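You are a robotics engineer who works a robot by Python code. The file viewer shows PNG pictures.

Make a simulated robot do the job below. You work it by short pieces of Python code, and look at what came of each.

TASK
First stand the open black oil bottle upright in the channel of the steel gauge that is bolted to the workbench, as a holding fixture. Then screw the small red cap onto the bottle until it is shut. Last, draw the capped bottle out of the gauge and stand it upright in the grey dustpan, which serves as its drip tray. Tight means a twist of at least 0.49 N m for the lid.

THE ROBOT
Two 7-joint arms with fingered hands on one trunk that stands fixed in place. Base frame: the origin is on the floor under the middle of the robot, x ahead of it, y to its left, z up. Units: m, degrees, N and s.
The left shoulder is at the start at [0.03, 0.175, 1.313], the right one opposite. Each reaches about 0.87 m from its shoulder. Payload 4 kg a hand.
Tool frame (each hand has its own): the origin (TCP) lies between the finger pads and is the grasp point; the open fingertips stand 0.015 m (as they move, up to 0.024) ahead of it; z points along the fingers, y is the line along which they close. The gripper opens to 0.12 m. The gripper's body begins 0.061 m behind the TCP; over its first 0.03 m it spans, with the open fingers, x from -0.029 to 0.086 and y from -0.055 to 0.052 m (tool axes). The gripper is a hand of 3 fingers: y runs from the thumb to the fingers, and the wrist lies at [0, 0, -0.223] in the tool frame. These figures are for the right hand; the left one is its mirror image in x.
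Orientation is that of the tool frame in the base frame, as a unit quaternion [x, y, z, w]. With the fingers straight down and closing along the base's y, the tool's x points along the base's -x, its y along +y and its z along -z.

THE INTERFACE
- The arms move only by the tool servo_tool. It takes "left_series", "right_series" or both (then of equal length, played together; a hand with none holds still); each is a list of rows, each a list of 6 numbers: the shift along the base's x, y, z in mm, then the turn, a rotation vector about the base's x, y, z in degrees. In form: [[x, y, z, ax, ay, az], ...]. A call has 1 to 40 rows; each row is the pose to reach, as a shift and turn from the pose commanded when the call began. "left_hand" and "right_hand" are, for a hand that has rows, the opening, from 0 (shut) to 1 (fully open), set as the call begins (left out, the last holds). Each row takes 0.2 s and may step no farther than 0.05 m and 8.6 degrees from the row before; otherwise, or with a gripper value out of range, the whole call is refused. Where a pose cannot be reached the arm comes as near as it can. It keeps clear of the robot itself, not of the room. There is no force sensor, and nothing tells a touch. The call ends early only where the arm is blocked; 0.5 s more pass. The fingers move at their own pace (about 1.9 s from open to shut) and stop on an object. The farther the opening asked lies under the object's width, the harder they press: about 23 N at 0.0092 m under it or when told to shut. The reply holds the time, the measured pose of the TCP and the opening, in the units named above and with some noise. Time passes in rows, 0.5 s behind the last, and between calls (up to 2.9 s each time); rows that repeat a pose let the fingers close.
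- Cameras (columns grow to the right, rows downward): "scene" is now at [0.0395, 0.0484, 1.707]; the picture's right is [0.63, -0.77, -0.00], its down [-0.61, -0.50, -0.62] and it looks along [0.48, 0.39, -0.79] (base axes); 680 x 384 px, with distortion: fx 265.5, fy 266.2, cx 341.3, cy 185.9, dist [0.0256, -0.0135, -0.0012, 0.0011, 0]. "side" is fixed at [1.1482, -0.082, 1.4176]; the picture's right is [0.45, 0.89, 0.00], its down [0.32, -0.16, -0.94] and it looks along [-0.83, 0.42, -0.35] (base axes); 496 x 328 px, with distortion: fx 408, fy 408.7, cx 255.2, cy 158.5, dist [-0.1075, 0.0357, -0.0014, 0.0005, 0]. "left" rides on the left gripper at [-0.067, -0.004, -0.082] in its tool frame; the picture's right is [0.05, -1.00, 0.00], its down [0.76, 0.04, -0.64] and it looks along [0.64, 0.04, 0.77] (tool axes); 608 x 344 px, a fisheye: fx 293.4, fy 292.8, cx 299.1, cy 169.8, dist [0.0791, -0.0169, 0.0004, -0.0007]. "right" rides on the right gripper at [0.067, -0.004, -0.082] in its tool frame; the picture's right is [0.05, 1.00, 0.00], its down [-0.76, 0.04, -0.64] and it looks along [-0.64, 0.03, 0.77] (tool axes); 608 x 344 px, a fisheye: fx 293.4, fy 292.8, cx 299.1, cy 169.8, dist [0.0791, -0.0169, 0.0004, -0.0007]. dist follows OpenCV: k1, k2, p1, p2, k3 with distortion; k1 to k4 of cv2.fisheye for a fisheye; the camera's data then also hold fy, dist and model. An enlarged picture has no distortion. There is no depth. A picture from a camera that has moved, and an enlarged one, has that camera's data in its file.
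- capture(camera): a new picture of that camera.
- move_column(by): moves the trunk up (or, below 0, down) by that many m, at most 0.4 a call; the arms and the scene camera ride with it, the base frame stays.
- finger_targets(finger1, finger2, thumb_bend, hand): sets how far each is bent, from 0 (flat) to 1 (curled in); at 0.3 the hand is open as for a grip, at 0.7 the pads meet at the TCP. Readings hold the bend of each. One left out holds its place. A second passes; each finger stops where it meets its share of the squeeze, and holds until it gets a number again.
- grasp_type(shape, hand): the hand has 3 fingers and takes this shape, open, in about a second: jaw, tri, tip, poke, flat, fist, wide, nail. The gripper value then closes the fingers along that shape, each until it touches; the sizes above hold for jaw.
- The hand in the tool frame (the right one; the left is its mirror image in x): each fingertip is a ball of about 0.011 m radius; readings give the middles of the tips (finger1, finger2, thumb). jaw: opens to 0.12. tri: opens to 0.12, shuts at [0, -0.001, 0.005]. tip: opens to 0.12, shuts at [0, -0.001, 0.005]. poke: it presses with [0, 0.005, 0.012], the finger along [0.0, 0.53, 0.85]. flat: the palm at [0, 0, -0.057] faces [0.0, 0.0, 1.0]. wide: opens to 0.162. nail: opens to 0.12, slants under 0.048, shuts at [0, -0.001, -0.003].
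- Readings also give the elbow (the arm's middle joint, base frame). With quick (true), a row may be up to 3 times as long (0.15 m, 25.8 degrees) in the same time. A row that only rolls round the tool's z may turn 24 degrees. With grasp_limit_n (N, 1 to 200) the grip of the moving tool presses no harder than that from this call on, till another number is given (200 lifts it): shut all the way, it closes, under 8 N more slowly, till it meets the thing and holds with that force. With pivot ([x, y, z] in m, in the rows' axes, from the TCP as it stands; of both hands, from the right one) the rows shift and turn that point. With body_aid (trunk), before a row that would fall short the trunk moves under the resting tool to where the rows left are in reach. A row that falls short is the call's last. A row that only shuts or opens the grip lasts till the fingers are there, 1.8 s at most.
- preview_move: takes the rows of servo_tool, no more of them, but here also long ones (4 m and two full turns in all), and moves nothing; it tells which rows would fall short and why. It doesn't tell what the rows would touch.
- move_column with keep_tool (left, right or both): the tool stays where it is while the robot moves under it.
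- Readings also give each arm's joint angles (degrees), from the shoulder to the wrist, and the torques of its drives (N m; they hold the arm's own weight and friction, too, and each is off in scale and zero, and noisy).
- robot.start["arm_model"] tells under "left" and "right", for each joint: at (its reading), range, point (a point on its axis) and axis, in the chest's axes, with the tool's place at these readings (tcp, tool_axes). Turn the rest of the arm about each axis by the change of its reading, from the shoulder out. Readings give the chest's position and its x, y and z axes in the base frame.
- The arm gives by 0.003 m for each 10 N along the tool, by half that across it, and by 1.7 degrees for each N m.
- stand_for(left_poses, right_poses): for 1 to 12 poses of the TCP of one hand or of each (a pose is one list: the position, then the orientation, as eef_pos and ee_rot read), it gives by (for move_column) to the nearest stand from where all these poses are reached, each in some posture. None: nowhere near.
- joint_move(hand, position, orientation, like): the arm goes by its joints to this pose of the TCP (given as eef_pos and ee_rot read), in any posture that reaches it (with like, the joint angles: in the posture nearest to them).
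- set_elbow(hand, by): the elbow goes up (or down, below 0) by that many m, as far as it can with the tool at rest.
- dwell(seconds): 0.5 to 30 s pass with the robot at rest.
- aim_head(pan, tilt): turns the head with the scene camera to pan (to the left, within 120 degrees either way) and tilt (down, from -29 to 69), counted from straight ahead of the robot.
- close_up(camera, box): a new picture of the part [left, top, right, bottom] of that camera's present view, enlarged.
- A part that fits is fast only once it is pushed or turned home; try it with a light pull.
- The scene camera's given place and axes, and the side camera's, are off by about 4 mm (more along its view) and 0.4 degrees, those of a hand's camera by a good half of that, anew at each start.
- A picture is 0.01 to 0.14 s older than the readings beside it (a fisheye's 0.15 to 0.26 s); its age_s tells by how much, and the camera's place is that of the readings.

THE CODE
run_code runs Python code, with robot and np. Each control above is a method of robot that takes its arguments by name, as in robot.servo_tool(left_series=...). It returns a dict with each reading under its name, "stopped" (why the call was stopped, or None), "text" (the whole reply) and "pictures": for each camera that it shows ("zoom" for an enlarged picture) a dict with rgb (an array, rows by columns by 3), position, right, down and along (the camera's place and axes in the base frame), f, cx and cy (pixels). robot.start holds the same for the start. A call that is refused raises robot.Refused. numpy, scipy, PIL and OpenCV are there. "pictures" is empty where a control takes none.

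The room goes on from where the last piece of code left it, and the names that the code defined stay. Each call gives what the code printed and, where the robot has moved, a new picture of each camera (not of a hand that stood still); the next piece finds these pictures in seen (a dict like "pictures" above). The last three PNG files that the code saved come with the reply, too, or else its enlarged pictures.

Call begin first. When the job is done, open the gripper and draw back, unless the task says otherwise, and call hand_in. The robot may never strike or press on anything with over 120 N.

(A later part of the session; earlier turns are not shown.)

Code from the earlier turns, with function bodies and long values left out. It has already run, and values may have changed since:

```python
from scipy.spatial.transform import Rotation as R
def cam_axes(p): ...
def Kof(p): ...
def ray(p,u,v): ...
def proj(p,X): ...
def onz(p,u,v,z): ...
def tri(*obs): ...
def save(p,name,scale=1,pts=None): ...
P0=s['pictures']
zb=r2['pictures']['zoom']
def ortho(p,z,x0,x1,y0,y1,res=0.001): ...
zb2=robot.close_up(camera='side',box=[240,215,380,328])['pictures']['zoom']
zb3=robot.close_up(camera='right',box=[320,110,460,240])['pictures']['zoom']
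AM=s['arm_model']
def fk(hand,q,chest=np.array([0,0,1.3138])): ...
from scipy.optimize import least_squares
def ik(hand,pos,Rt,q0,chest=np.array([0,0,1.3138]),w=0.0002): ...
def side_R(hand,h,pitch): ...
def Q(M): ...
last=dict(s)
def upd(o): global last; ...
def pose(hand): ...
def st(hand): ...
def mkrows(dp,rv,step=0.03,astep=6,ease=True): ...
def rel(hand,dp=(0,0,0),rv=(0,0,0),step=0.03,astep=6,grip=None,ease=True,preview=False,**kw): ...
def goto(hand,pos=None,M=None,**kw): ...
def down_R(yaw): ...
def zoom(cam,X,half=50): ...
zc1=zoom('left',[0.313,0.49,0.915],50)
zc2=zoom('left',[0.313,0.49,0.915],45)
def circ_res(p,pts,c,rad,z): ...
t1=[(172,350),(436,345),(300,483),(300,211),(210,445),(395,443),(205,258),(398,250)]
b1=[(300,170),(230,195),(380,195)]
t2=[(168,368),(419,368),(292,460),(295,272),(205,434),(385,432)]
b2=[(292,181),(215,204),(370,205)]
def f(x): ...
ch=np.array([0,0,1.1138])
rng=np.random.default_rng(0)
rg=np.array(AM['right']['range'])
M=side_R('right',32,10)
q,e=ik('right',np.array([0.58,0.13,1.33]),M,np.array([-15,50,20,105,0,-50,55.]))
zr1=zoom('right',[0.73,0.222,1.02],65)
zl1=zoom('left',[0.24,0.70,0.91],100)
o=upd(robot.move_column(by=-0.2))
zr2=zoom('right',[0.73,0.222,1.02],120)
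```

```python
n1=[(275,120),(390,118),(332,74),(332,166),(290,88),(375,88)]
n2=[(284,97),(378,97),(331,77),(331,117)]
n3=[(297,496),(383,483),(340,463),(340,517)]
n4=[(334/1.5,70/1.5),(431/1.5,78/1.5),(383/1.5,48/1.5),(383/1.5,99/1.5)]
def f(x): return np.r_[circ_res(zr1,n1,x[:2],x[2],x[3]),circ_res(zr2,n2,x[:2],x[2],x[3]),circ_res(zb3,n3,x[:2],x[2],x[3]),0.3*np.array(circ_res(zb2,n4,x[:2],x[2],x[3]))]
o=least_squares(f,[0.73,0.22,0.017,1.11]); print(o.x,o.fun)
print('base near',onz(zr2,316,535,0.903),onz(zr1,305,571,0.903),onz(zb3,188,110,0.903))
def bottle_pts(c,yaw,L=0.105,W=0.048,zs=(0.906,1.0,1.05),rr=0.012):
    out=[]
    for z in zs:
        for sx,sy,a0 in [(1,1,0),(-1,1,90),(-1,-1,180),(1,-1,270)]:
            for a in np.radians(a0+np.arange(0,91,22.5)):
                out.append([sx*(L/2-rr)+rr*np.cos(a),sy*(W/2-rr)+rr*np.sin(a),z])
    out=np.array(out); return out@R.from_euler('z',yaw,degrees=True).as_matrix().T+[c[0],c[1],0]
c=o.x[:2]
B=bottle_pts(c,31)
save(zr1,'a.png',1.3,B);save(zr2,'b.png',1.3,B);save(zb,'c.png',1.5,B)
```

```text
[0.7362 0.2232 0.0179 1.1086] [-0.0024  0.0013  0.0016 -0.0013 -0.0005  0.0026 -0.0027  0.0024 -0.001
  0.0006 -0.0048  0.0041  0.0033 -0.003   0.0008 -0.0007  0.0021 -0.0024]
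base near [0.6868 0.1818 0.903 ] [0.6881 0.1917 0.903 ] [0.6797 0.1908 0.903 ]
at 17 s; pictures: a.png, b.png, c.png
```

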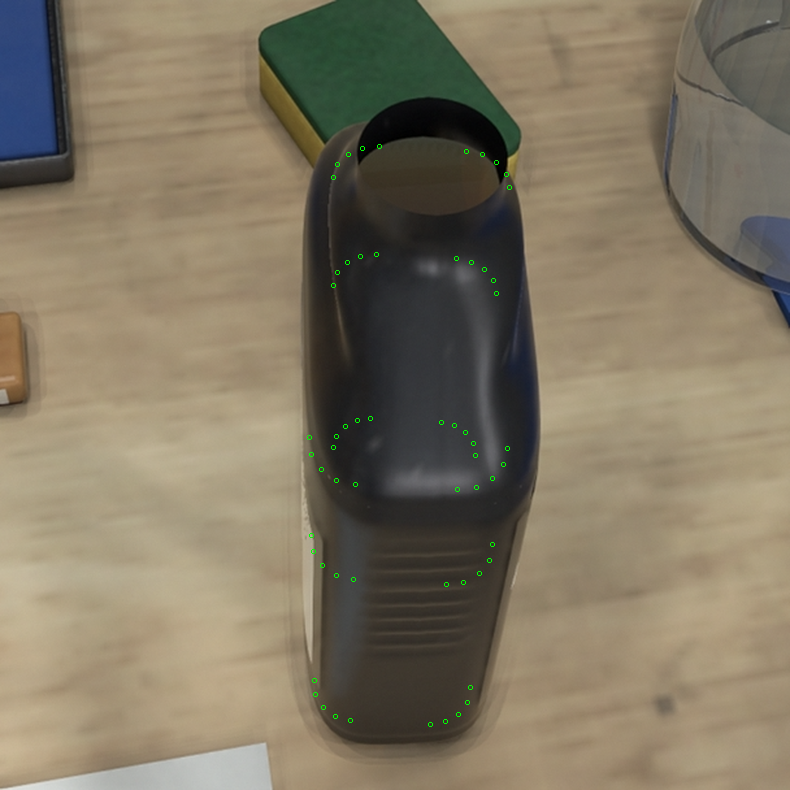

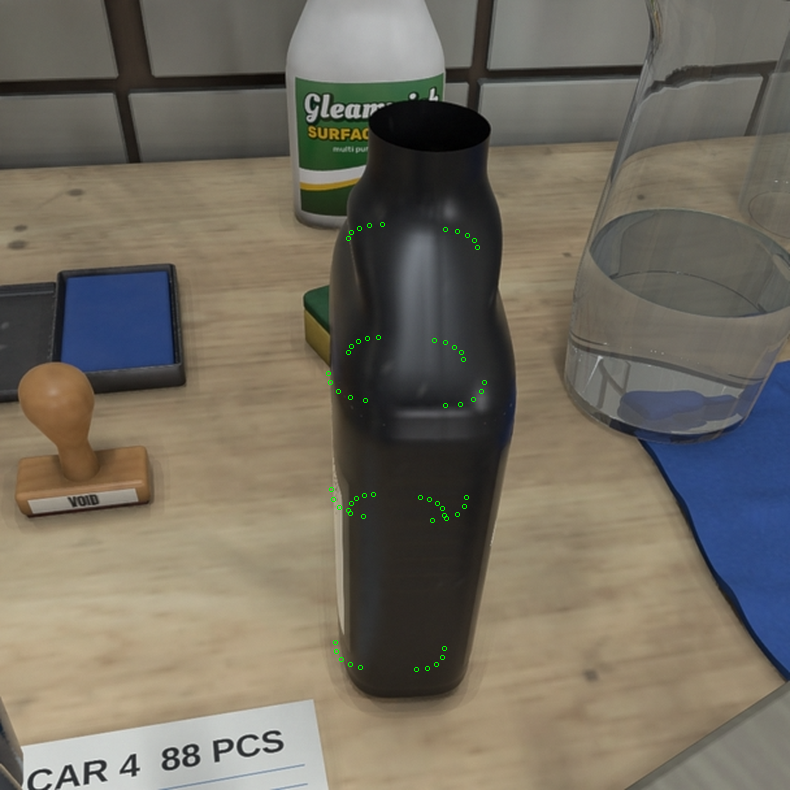

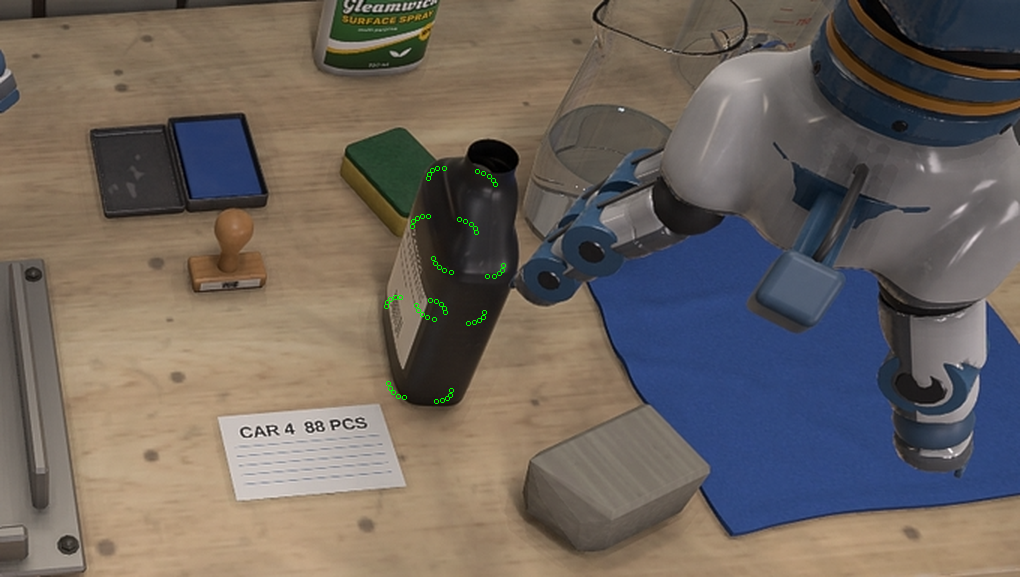

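```python
print('block',tri((zb,432,270),(P0['right'],303,164)),tri((zb,475,315),(P0['right'],274,152)))
Mg=side_R('right',33,10); hd=np.array([np.cos(np.radians(33)),np.sin(np.radians(33)),0])
G=np.array([0.735,0.221,1.022])-0.012*hd
pre=G-0.10*Mg[:,2]
print(goto('right',pre,Mg,preview=True)); print(goto('right',G,Mg,preview=True))
goto('right',pre,Mg,step=0.02); st('right')
pr=robot.capture(camera='right')['pictures']['right']
zr3=zoom('right',[0.70,0.2,0.98],150)
save(zr3,'a.png',1.3,bottle_pts([0.735,0.221],33,0.11,0.05))
```

```text
block (array([0.6833, 0.057 , 1.028 ]), [0.0016, 0.0016]) (array([0.6845, 0.0043, 0.9979]), [0.0037, 0.0037])
every row is in reach
right fingertips at the last pose, as now bent (base frame): [[0.687, 0.106, 1.053], [0.682, 0.103, 1.024], [0.605, 0.223, 1.039]]
every row is in reach
right fingertips at the last pose, as now bent (base frame): [[0.769, 0.159, 1.036], [0.765, 0.156, 1.006], [0.688, 0.277, 1.021]]
right t 18.7 pos [0.6408 0.1639 1.038 ] z [ 0.8259  0.5359 -0.1751] y [ 0.5445 -0.8388  0.001 ] gap 0.1198 
   q [-10.6, 59.1, 18.7, 96.2, -2.3, -42.4, 56.1] tq [-7.08, -16.86, 4.7, -4.02, -0.34, -0.98, -0.12] elbow [0.3288, -0.1598, 1.2674] chest 1.1131 stopped None
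at 19 s; pictures: scene, right, side, a.png
```

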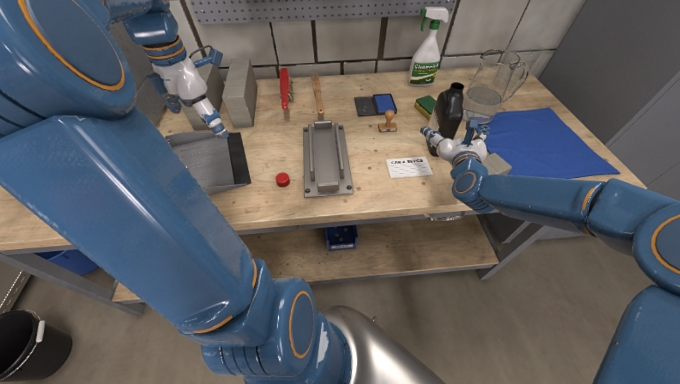

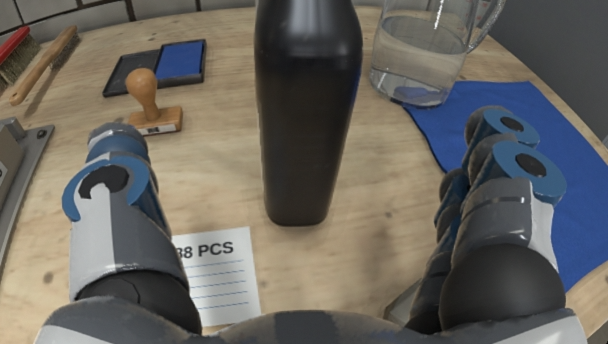

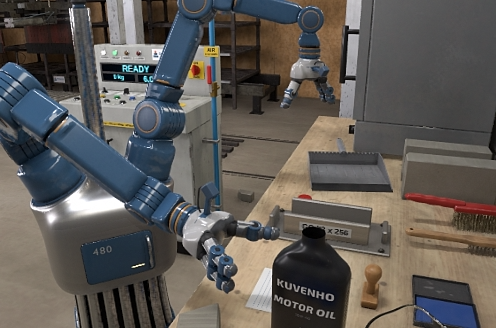

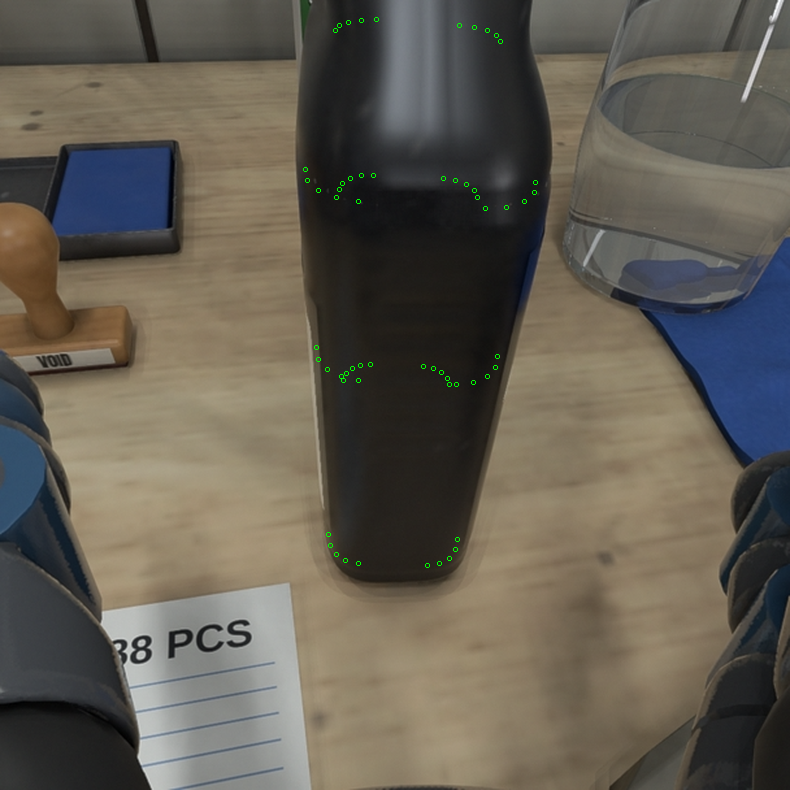

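```python
print('block corner',tri((zb,352,308),(P0['scene'],445,206)),tri((zb,432,270),(zr1,0,0))[0]*0)
G=np.array([0.7355,0.2203,1.022])-0.015*hd
goto('right',G,Mg,step=0.012); st('right')
zs1=robot.close_up(camera='side',box=[200,190,400,328])['pictures']['zoom']
zs2=zoom('scene',[0.70,0.2,1.0],60)
```

```text
block corner (array([0.0395, 0.0484, 1.707 ]), [0.0, 0.0]) [0. 0. 0.]
right t 21.5 pos [0.724  0.2089 1.0235] z [ 0.8256  0.5374 -0.172 ] y [ 0.5456 -0.838   0.0004] gap 0.1198 
   q [-14.5, 74.1, 18.5, 65.9, -3.4, -27.3, 55.5] tq [-7.91, -19.35, 4.01, -5.05, -0.24, -0.9, -0.1] elbow [0.3452, -0.106, 1.201] chest 1.1131 stopped None
at 21 s; pictures: scene, right, side, 048_zoom.png, 050_zoom.png
```

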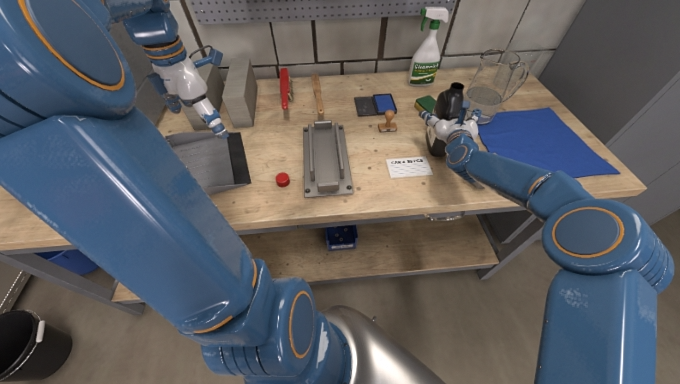

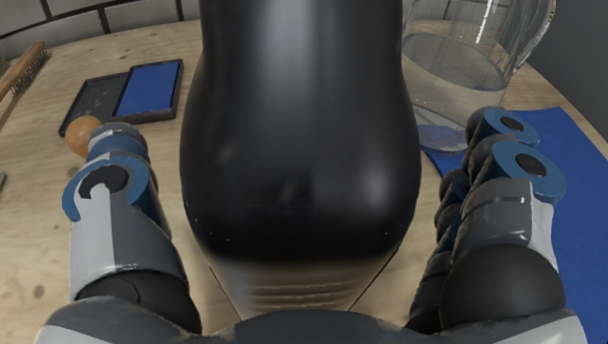

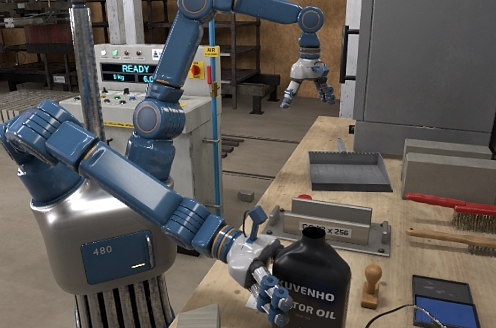

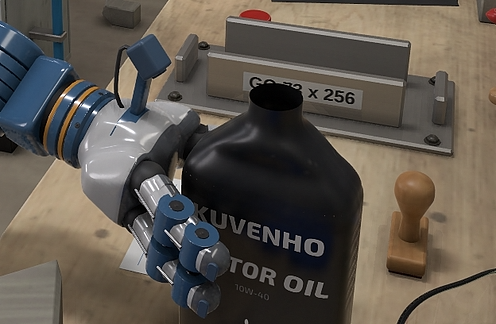

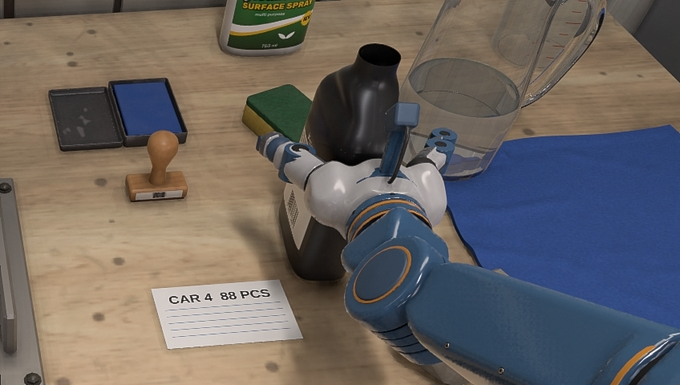

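```python
def grip(hand,val,n=3,**kw):
    o=upd(robot.servo_tool(**{hand+'_series':[[0]*6]*n,hand+'_hand':val},**kw)); 
    print(hand,'gap',o[hand+'_finger_gap'],'bend',o[hand+'_bend'],'tips',o[hand+'_fingertips'],'stopped',o['stopped']); return o
grip('right',0.6,3)
grip('right',0.0,6); st('right')
Gp,GM=pose('right')
zs1b=robot.close_up(camera='side',box=[200,190,400,328])['pictures']['zoom']
rel('right',[0,0,0.025],step=0.006); st('right')
zs1c=robot.close_up(camera='side',box=[200,190,400,328])['pictures']['zoom']
zs2=zoom('scene',[0.70,0.2,1.0],60)
```

```text
right gap 0.0717 bend [0.46, 0.46, 0.46] tips [[0.0145, 0.0469, 0.0054], [-0.0159, 0.0462, 0.0051], [-0.0001, -0.0483, 0.003]] stopped None
right gap 0.0515 bend [0.56, 0.56, 0.49] tips [[0.0147, 0.0303, 0.0045], [-0.0148, 0.0304, 0.0044], [-0.0001, -0.042, 0.0028]] stopped None
right t 26.0 pos [0.7239 0.209  1.0233] z [ 0.8259  0.5359 -0.1751] y [ 0.5445 -0.8388  0.001 ] gap 0.0515 
   q [-14.6, 74.1, 18.4, 65.7, -3.2, -27.3, 55.5] tq [-7.13, -19.5, 3.94, -4.95, -0.28, -0.94, -0.05] elbow [0.3452, -0.106, 1.201] chest 1.1131 stopped None
right t 27.8 pos [0.7248 0.2081 1.0467] z [ 0.8266  0.5347 -0.1755] y [ 0.5435 -0.8394  0.0025] gap 0.051 
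   q [-15.8, 71.3, 17.7, 66.3, -0.4, -25.3, 54.4] tq [-9.49, -25.37, 5.92, -8.67, -0.64, -2.49, -0.03] elbow [0.3422, -0.1037, 1.2162] chest 1.1146 stopped None
at 28 s; pictures: scene, right, side, 054_zoom.png, 056_zoom.png, 058_zoom.png
```

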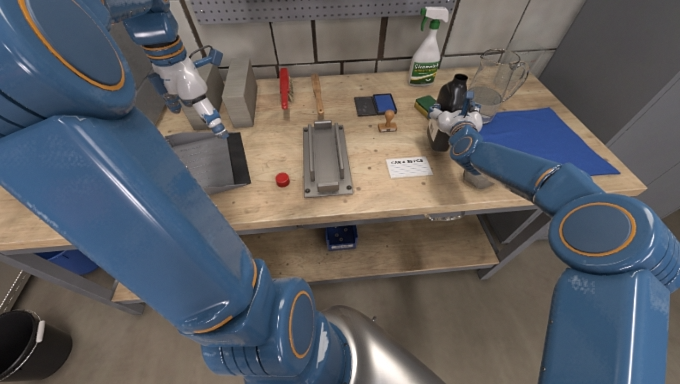

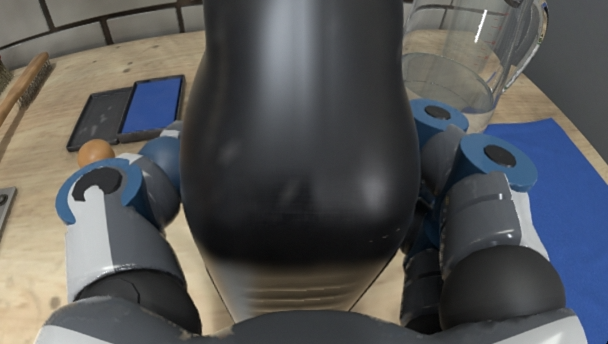

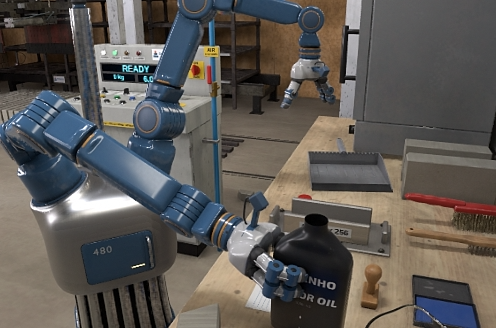

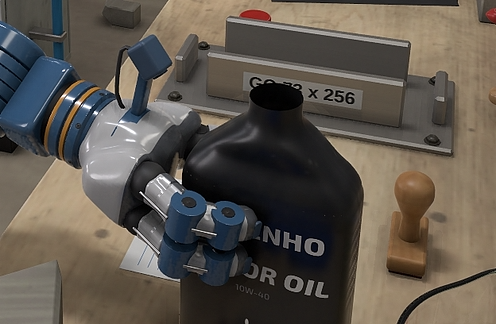

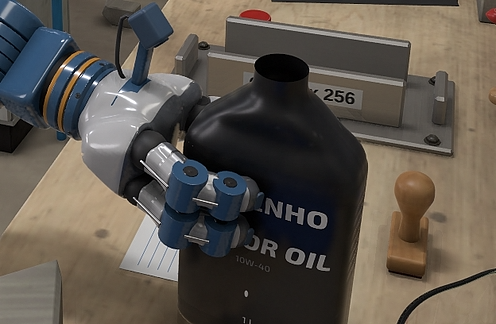

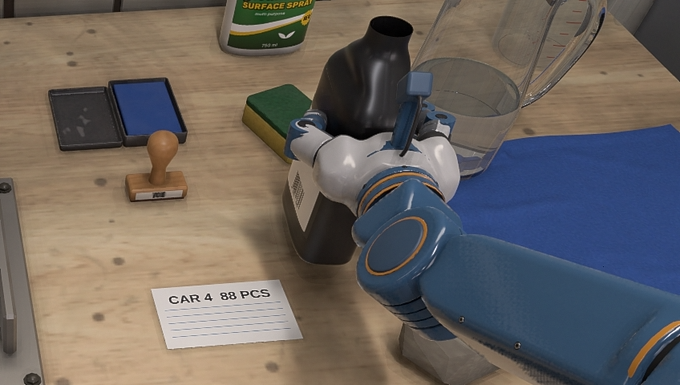

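```python
rel('right',[0,0,0.075],step=0.012)
gc=np.array([0.4625,0.4581]); gy=44.5
h2=np.array([np.cos(np.radians(gy)),np.sin(np.radians(gy)),0]); l2=np.array([-h2[1],h2[0],0])
T=np.r_[gc,1.122]-0.015*h2-0.0058*l2
print(T)
p,_=pose('right')
print(rel('right',T-p,[0,0,gy-33],preview=True))
print(rel('right',T-p+[0,0,-0.095],[0,0,gy-33],preview=True))
```

```text
[0.4559 0.4434 1.122 ]
every row is in reach
right fingertips at the last pose, as now bent (base frame): [[0.483, 0.427, 1.135], [0.479, 0.423, 1.106], [0.428, 0.477, 1.121]]
every row is in reach
right fingertips at the last pose, as now bent (base frame): [[0.483, 0.427, 1.04], [0.479, 0.423, 1.011], [0.428, 0.477, 1.026]]
at 31 s; pictures: scene, right, side
```

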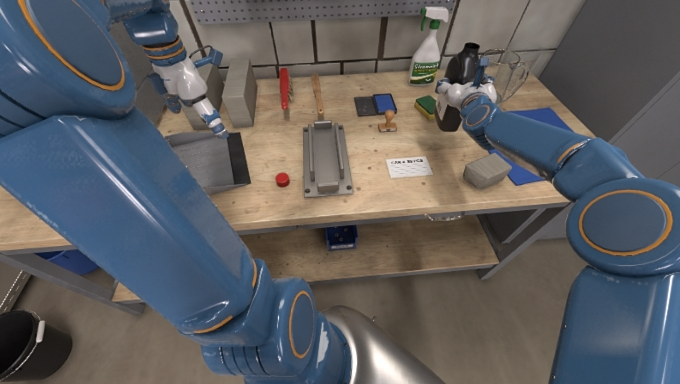

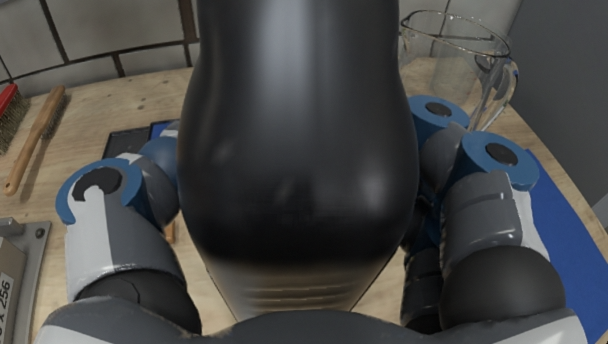

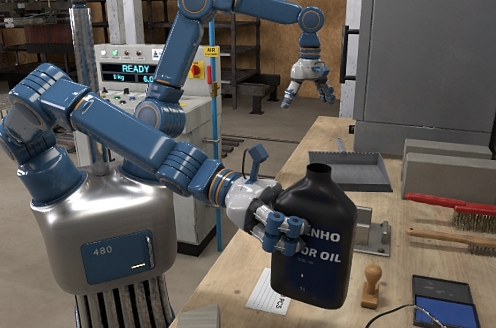

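```python
st('right'); print(last['right_fingertips'])
def circle_pts(c,rad,z,n=16): 
    a=np.linspace(0,2*np.pi,n,endpoint=False); return np.stack([c[0]+rad*np.cos(a),c[1]+rad*np.sin(a),np.full(n,z)],1)
def bmodel(c,yaw,z0):
    return np.r_[bottle_pts(c,yaw,0.115,0.054,zs=(z0+0.004,z0+0.145)),circle_pts(c,0.017,z0+0.208)]
p,M=pose('right')
c=p+0.015*hd+0.0058*np.array([-hd[1],hd[0],0])
za=zoom('side',c-[0,0,0.02],90); zb_=zoom('scene',c-[0,0,0.02],55)
save(za,'a.png',1.5,bmodel(c,33,p[2]-0.1203));save(zb_,'b.png',1.5,bmodel(c,33,p[2]-0.1203))
```

```text
right t 30.9 pos [0.7245 0.2089 1.124 ] z [ 0.8247  0.5372 -0.1769] y [ 0.546  -0.8378  0.0018] gap 0.0513 
   q [-20.4, 63.4, 13.8, 66.2, 8.8, -18.8, 51.6] tq [-9.41, -25.08, 4.86, -9.35, -0.35, -2.43, -0.09] elbow [0.3213, -0.1044, 1.2632] chest 1.1146 stopped None
[[0.0153, 0.0312, 0.0048], [-0.0149, 0.0309, 0.0055], [-0.0011, -0.0438, 0.0034]]
at 31 s; pictures: a.png, b.png
```

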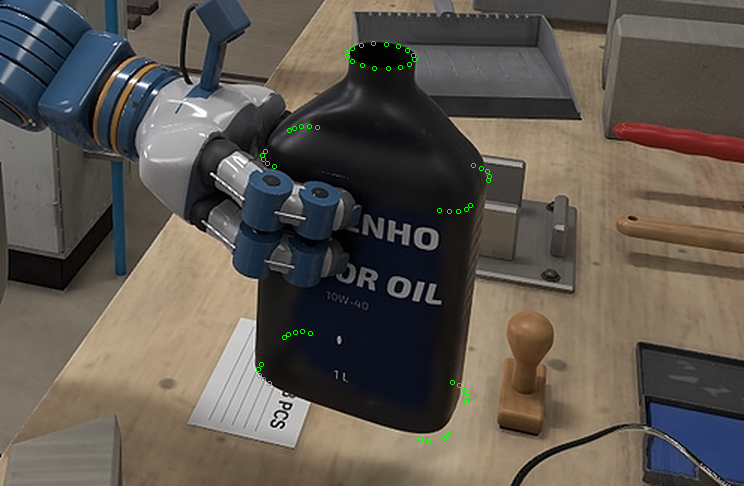

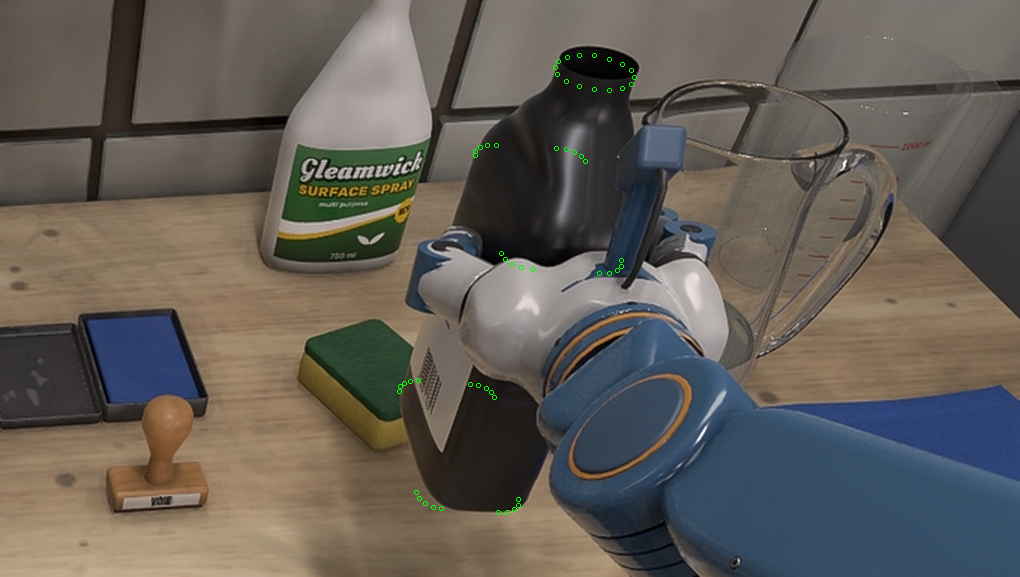

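```python
p,_=pose('right')
rel('right',T-p,[0,0,gy-33],step=0.014); st('right')
p,M=pose('right')
c=p+0.015*h2+0.0058*l2
za=zoom('side',c-[0,0,0.07],85); zb_=zoom('scene',c-[0,0,0.12],70)
save(za,'a.png',1.5,bmodel(c,gy,p[2]-0.1203));save(zb_,'b.png',1.5,np.r_[bmodel(c,gy,p[2]-0.1203),bottle_pts(c,gy,0.115,0.054,zs=(0.912,))])
```

```text
right t 37.7 pos [0.4546 0.4436 1.1202] z [ 0.7064  0.6861 -0.1742] y [ 0.697  -0.7171  0.0023] gap 0.0515 
   q [-51.6, 65.2, 12.5, 79.3, 34.1, -38.0, 42.3] tq [-5.71, -24.11, 3.27, -10.19, -1.23, -2.09, -0.09] elbow [0.2201, 0.0254, 1.3013] chest 1.1134 stopped None
at 38 s; pictures: scene, right, side, a.png, b.png
```

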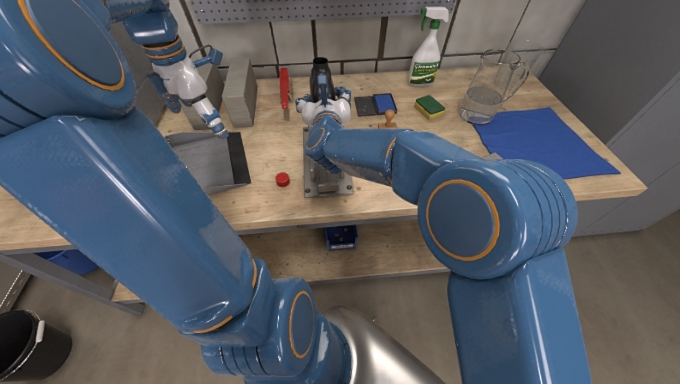

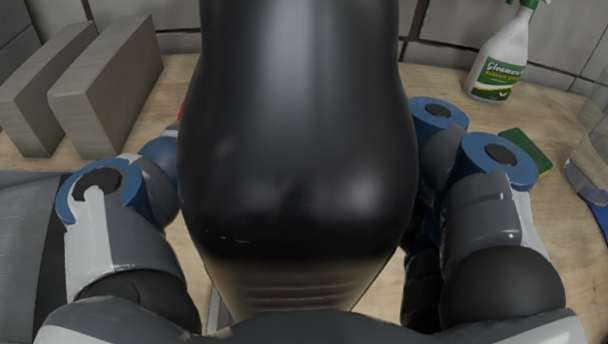

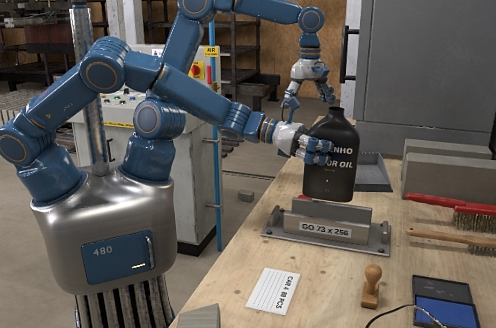

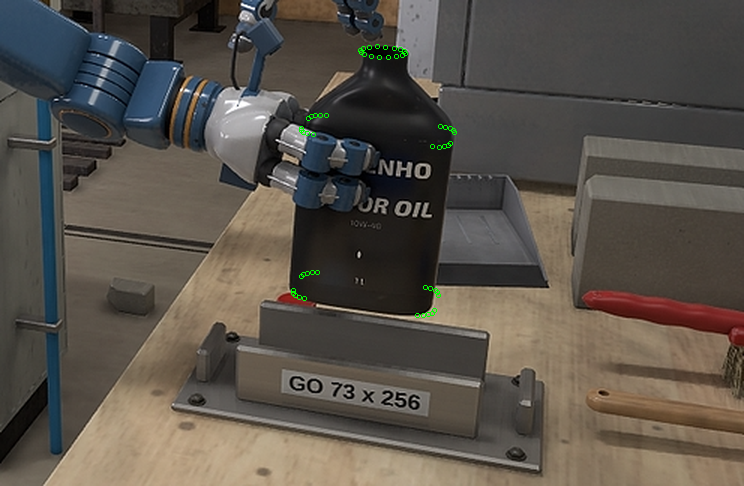

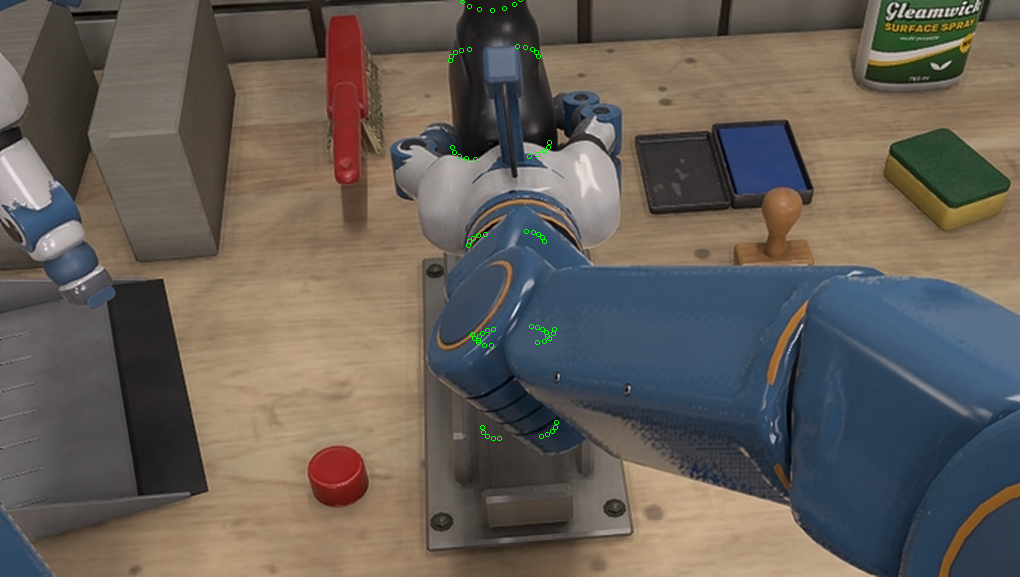

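```python
def tq(hand): return np.array(last[hand+'_joint torques'])
rel('right',[0,0,-0.032],step=0.01); print(pose('right')[0],tq('right'))
rel('right',[0,0,-0.02],step=0.005); print(pose('right')[0],tq('right'))
rel('right',[0,0,-0.026],step=0.006); print(pose('right')[0],tq('right'))
p,M=pose('right')
c=p+0.015*h2+0.0058*l2
za=zoom('side',c-[0,0,0.04],75); zb_=zoom('scene',c-[0,0,0.12],60)
save(za,'a.png',1.5,bmodel(c,gy,p[2]-0.1203));save(zb_,'b.png',1.5)
```

```text
[0.4534 0.4438 1.0898] [ -5.8  -23.74   3.97  -9.05  -1.36  -2.25   0.02]
[0.4554 0.4441 1.0686] [ -6.   -24.83   4.31  -8.95  -1.42  -2.32  -0.04]
[0.4564 0.4438 1.0435] [ -6.51 -24.41   3.68  -8.92  -1.22  -2.28  -0.1 ]
at 42 s; pictures: scene, right, side, a.png, b.png
```

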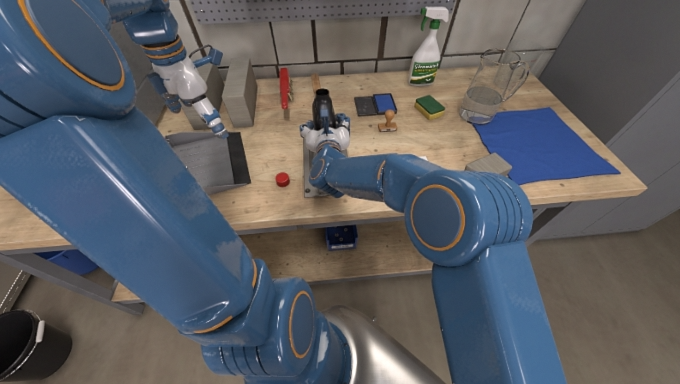

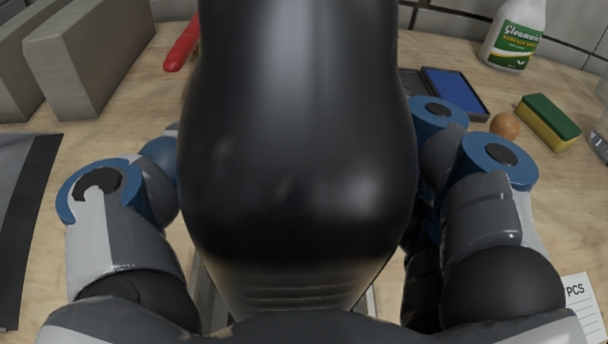

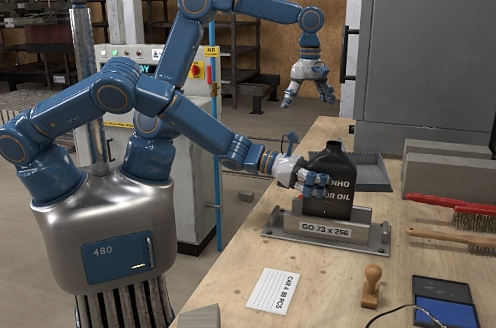

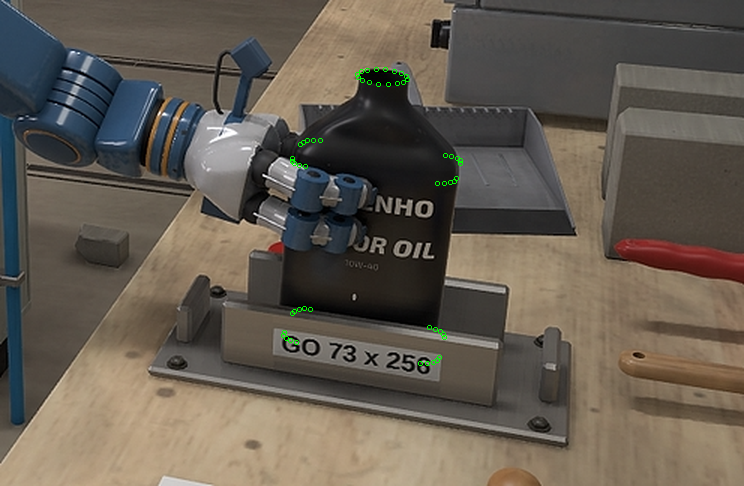

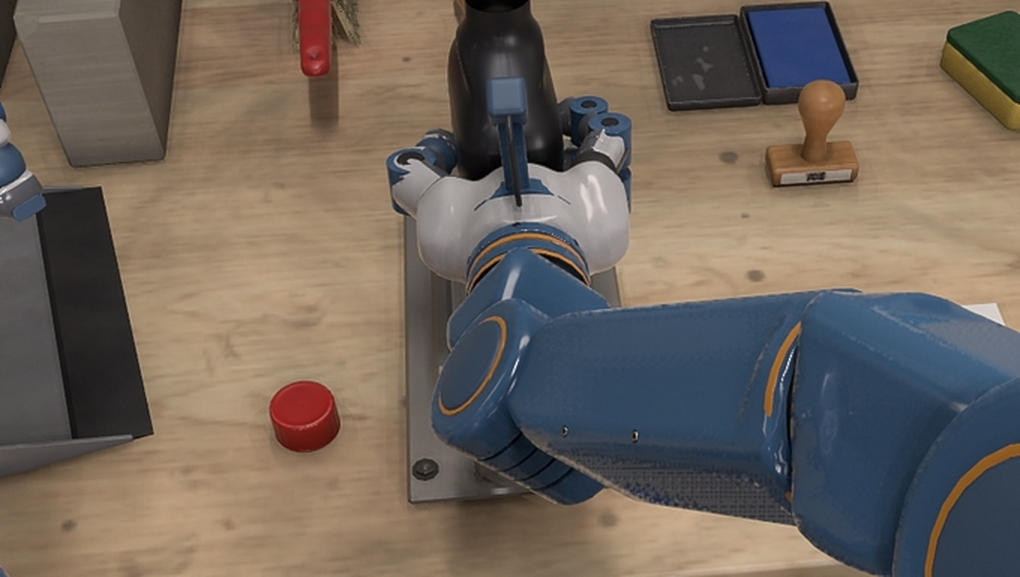

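```python
rel('right',[0,0,-0.005],step=0.003); print(pose('right')[0],tq('right'))
for i in range(8):
    if tq('right')[5]>-1.25: break
    rel('right',[0,0,-0.002]); print(pose('right')[0],tq('right'))
st('right')
```

```text
[0.4554 0.444  1.0383] [ -5.95 -24.73   3.79  -9.05  -1.41  -2.41   0.06]
[0.4547 0.4447 1.0372] [ -5.65 -25.     3.7   -9.11  -1.44  -2.46  -0.01]
[0.4556 0.4437 1.0336] [ -5.72 -25.16   4.18  -8.78  -1.41  -2.44  -0.01]
[0.4546 0.4438 1.0316] [ -5.64 -24.86   4.39  -8.85  -1.34  -2.34   0.03]
[0.4544 0.4433 1.0318] [ -5.76 -23.24   3.42  -8.    -1.04  -2.1   -0.06]
[0.4539 0.4437 1.0297] [ -4.53 -21.42   3.27  -6.41  -0.96  -1.48  -0.08]
[0.454  0.4434 1.0293] [ -3.79 -16.78   2.48  -4.84  -0.38  -0.63  -0.26]
right t 46.8 pos [0.454  0.4434 1.0293] z [ 0.7041  0.6898 -0.1686] y [ 0.6992 -0.7149 -0.0048] gap 0.0516 
   q [-48.6, 75.1, 13.7, 79.6, 23.0, -46.0, 50.7] tq [-3.79, -16.78, 2.48, -4.84, -0.38, -0.63, -0.26] elbow [0.2423, 0.0434, 1.2467] chest 1.1128 stopped None
at 47 s; pictures: scene, right, side
```

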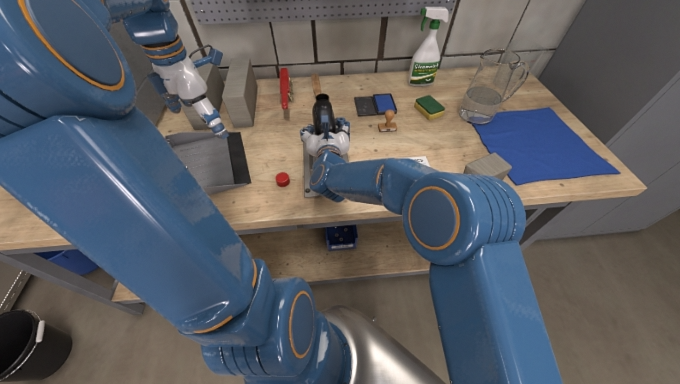

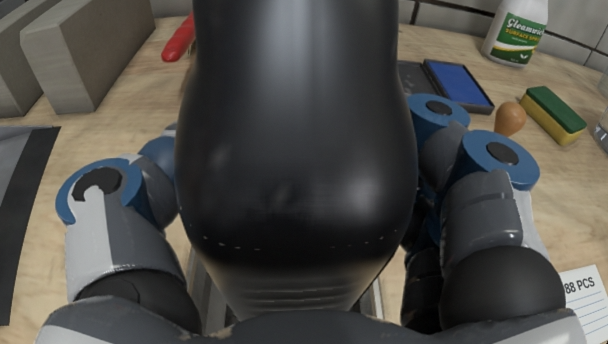

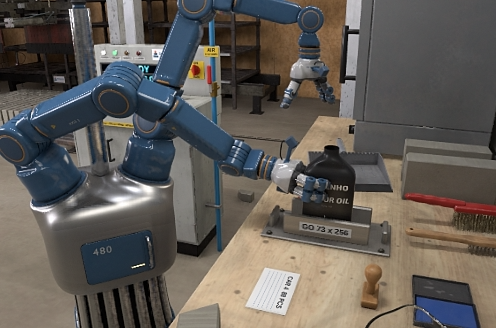

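```python
grip('right',0.6,4); grip('right',1.0,4)
Gg,GgM=pose('right'); qg=last['right_joint angles']
print(rel('right',-0.11*h2+[0,0,0.03],preview=True))
rel('right',-0.11*h2+[0,0,0.03],step=0.015); st('right')
zr4=zoom('right',[0.45,0.445,0.96],150)
```

```text
right gap 0.0719 bend [0.46, 0.46, 0.46] tips [[0.0162, 0.0467, 0.0052], [-0.0144, 0.0468, 0.005], [0.0004, -0.0479, 0.0029]] stopped None
right gap 0.1199 bend [0.3, 0.3, 0.3] tips [[0.0146, 0.0717, 0.0051], [-0.0153, 0.0714, 0.005], [-0.0004, -0.0726, 0.0022]] stopped None
every row is in reach
right fingertips at the last pose, as now bent (base frame): [[0.432, 0.321, 1.07], [0.428, 0.318, 1.041], [0.329, 0.42, 1.056]]
right t 53.3 pos [0.3757 0.3657 1.0565] z [ 0.7063  0.6864 -0.1731] y [ 0.6968 -0.7172 -0.0003] gap 0.1194 
   q [-49.1, 60.4, 15.8, 108.7, 24.4, -60.4, 55.6] tq [-4.27, -16.11, 3.26, -4.91, -0.54, -1.09, -0.09] elbow [0.2227, 0.0034, 1.3223] chest 1.1136 stopped None
at 53 s; pictures: scene, right, side, 095_zoom.png
```

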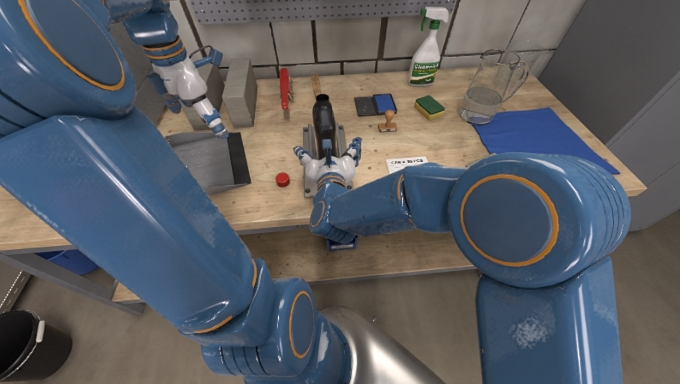

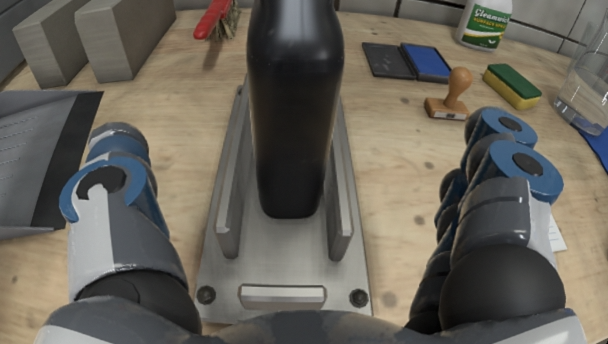

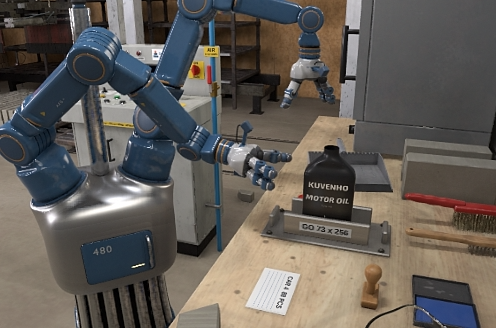

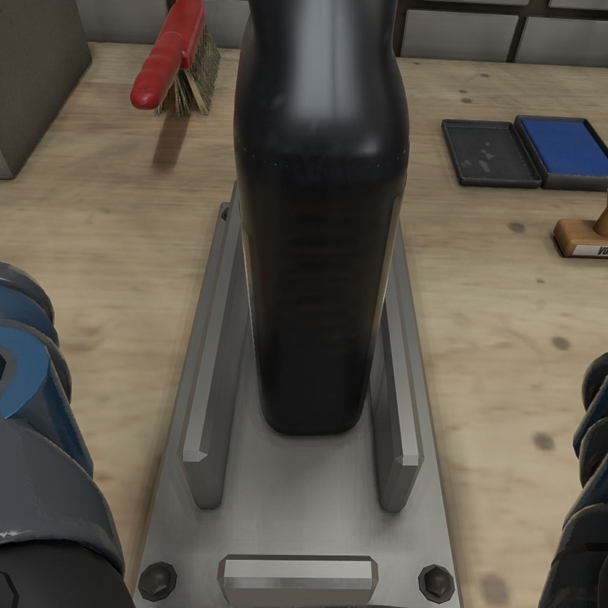

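```python
goto('right',[0.42,0.25,1.12],side_R('right',44.5,10),step=0.03)
goto('right',[0.48,0.08,1.14],side_R('right',35,10),step=0.03); st('right')
zsn=zoom('scene',[0.4625,0.458,1.0],70)
def gl(X): 
    d=np.array(X)[:2]-gc; return np.array([d@h2[:2],d@l2[:2]])
for nm,pt,z in [('bolt L',(157,581),0.913),('bolt R',(436,582),0.913),('wallL base in',(221,503),0.909),('wallR base in',(381,505),0.909),('bottle L',(264,415),0.912),('bottle R',(363,415),0.912),('bottle near',(312,435),0.91)]:
    print(nm,gl(onz(zr4,*pt,z)))
for yaw in [-135,-90,-45,0,45,90,135,180]:
    q,e=ik('left',np.array([0.4625,0.458,1.12]),down_R(yaw),np.array(last['left_joint angles'][:6]+[0]),np.array([0,0,1.1136])); print(yaw,np.round(q),round(e,4))
save(zsn,'a.png',1.5)
```

```text
right t 57.3 pos [0.48   0.0803 1.1409] z [ 0.8028  0.5703 -0.1738] y [ 0.5788 -0.8155 -0.0022] gap 0.1193 
   q [-18.9, 23.5, 10.0, 136.2, -1.1, -48.3, 68.8] tq [-4.35, -10.03, 2.18, -4.62, -0.28, -1.11, -0.14] elbow [0.1809, -0.2198, 1.4068] chest 1.1134 stopped None
bolt L [-0.1366  0.0593]
bolt R [-0.1347 -0.0576]
wallL base in [-0.1007  0.0385]
wallR base in [-0.0996 -0.0369]
bottle L [-0.0534  0.0224]
bottle R [-0.0514 -0.03  ]
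bottle near [-0.0634 -0.0032]
-135 [ 25.  23.   2.  70. -19.  79. -66.] 0.0001
-90 [ 20.  23.  -5.  70. -17.  79. -22.] 0.0001
-45 [ 16.  23. -12.  70. -14.  78.  21.] 0.0001
0 [ 11.  24. -19.  70. -10.  78.  63.] 0.0001
45 [  5.  25. -28.  70.  -6.  78. 106.] 0.0002
90 [ -1.  27. -39.  70.  -0.  77. 147.] 0.0002
135 [-17.  43. -82.  70.  31.  83. 172.] 0.0004
180 [  29.   23.    8.   70.  -22.   80. -109.] 0.0002
at 57 s; pictures: scene, right, side, a.png
```

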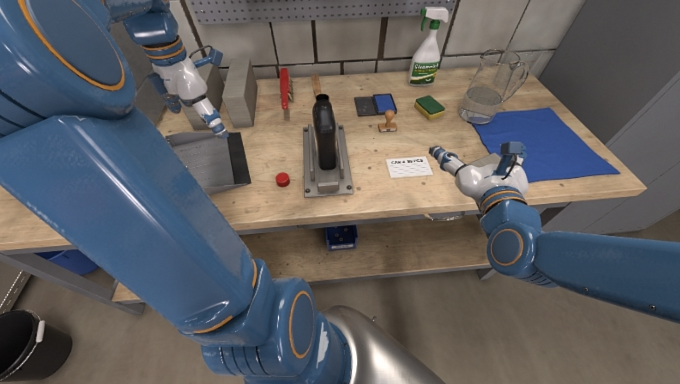

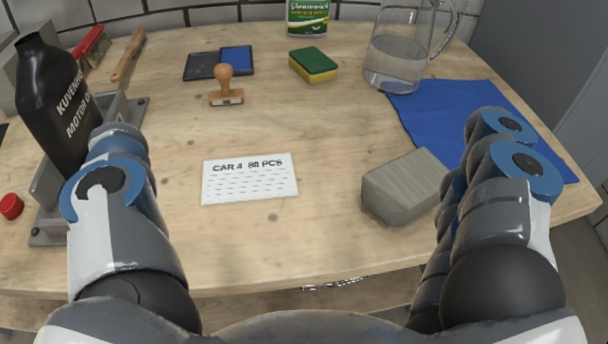

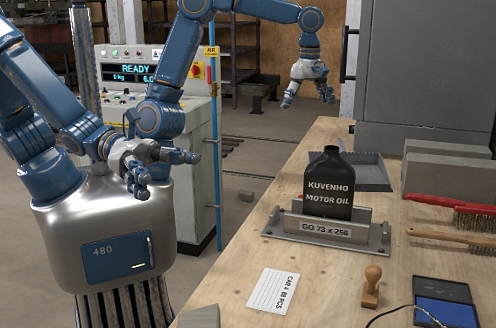

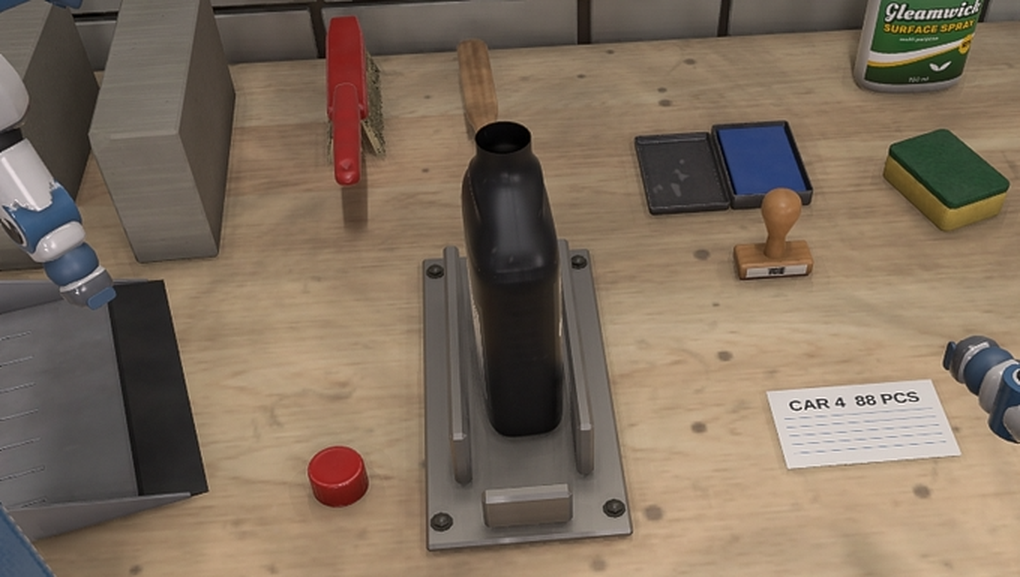

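```python
goto('left',[0.25,0.54,1.21],down_R(20))
print(goto('left',[0.4625,0.458,1.19],down_R(90),preview=True))
goto('left',[0.4625,0.458,1.19],down_R(90)); 
def avgpose(hand,n=4):
    P=[];Qs=[]
    for i in range(n):
        o=upd(robot.dwell(seconds=0.5)); P.append(o[hand+'_eef_pos']);Qs.append(o[hand+'_ee_rot'])
    p=np.mean(P,0); Rm=R.from_quat(Qs).mean()
    last[hand+'_eef_pos']=p.tolist(); last[hand+'_ee_rot']=Rm.as_quat().tolist()
    return p,Rm.as_matrix(),np.std(P,0)
print(avgpose('left')); st('left')
za=zoom('left',[0.4625,0.458,1.118],60); full=robot.capture(camera='left')
print({k:v for k,v in za.items() if k!='rgb'}); print(full.keys())
save(za,'a.png')
```

```text
every row is in reach
left fingertips at the last pose, as now bent (base frame): [[0.392, 0.473, 1.184], [0.392, 0.443, 1.184], [0.535, 0.458, 1.186]]
(array([0.4626, 0.4588, 1.1888]), array([[-0.0057, -1.    ,  0.0014],
       [-1.    ,  0.0057,  0.0028],
       [-0.0028, -0.0014, -1.    ]]), array([0., 0., 0.]))
left t 64.5 pos [0.4626 0.4588 1.1888] z [ 0.0014  0.0028 -1.    ] y [-1.      0.0057 -0.0014] gap 0.12 
   q [14.6, 23.5, -10.2, 57.1, -14.3, 91.3, 154.6] tq [-5.16, -19.56, 1.41, -4.06, 0.0, -0.01, 0.03] elbow [0.1893, 0.319, 1.3703] chest 1.1134 stopped None
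{'position': array([0.4658, 0.5249, 1.2723]), 'right': array([ 0.9983, -0.059 , -0.0001]), 'down': array([-0.0451, -0.7649,  0.6426]), 'along': array([-0.038 , -0.6414, -0.7662]), 'f': 1350.1, 'cx': 299.3, 'cy': 727.3, 'age_s': 0.222}
dict_keys(['stopped', 'text', 'taken', 'pictures'])
at 64 s; pictures: scene, left, side, a.png
```

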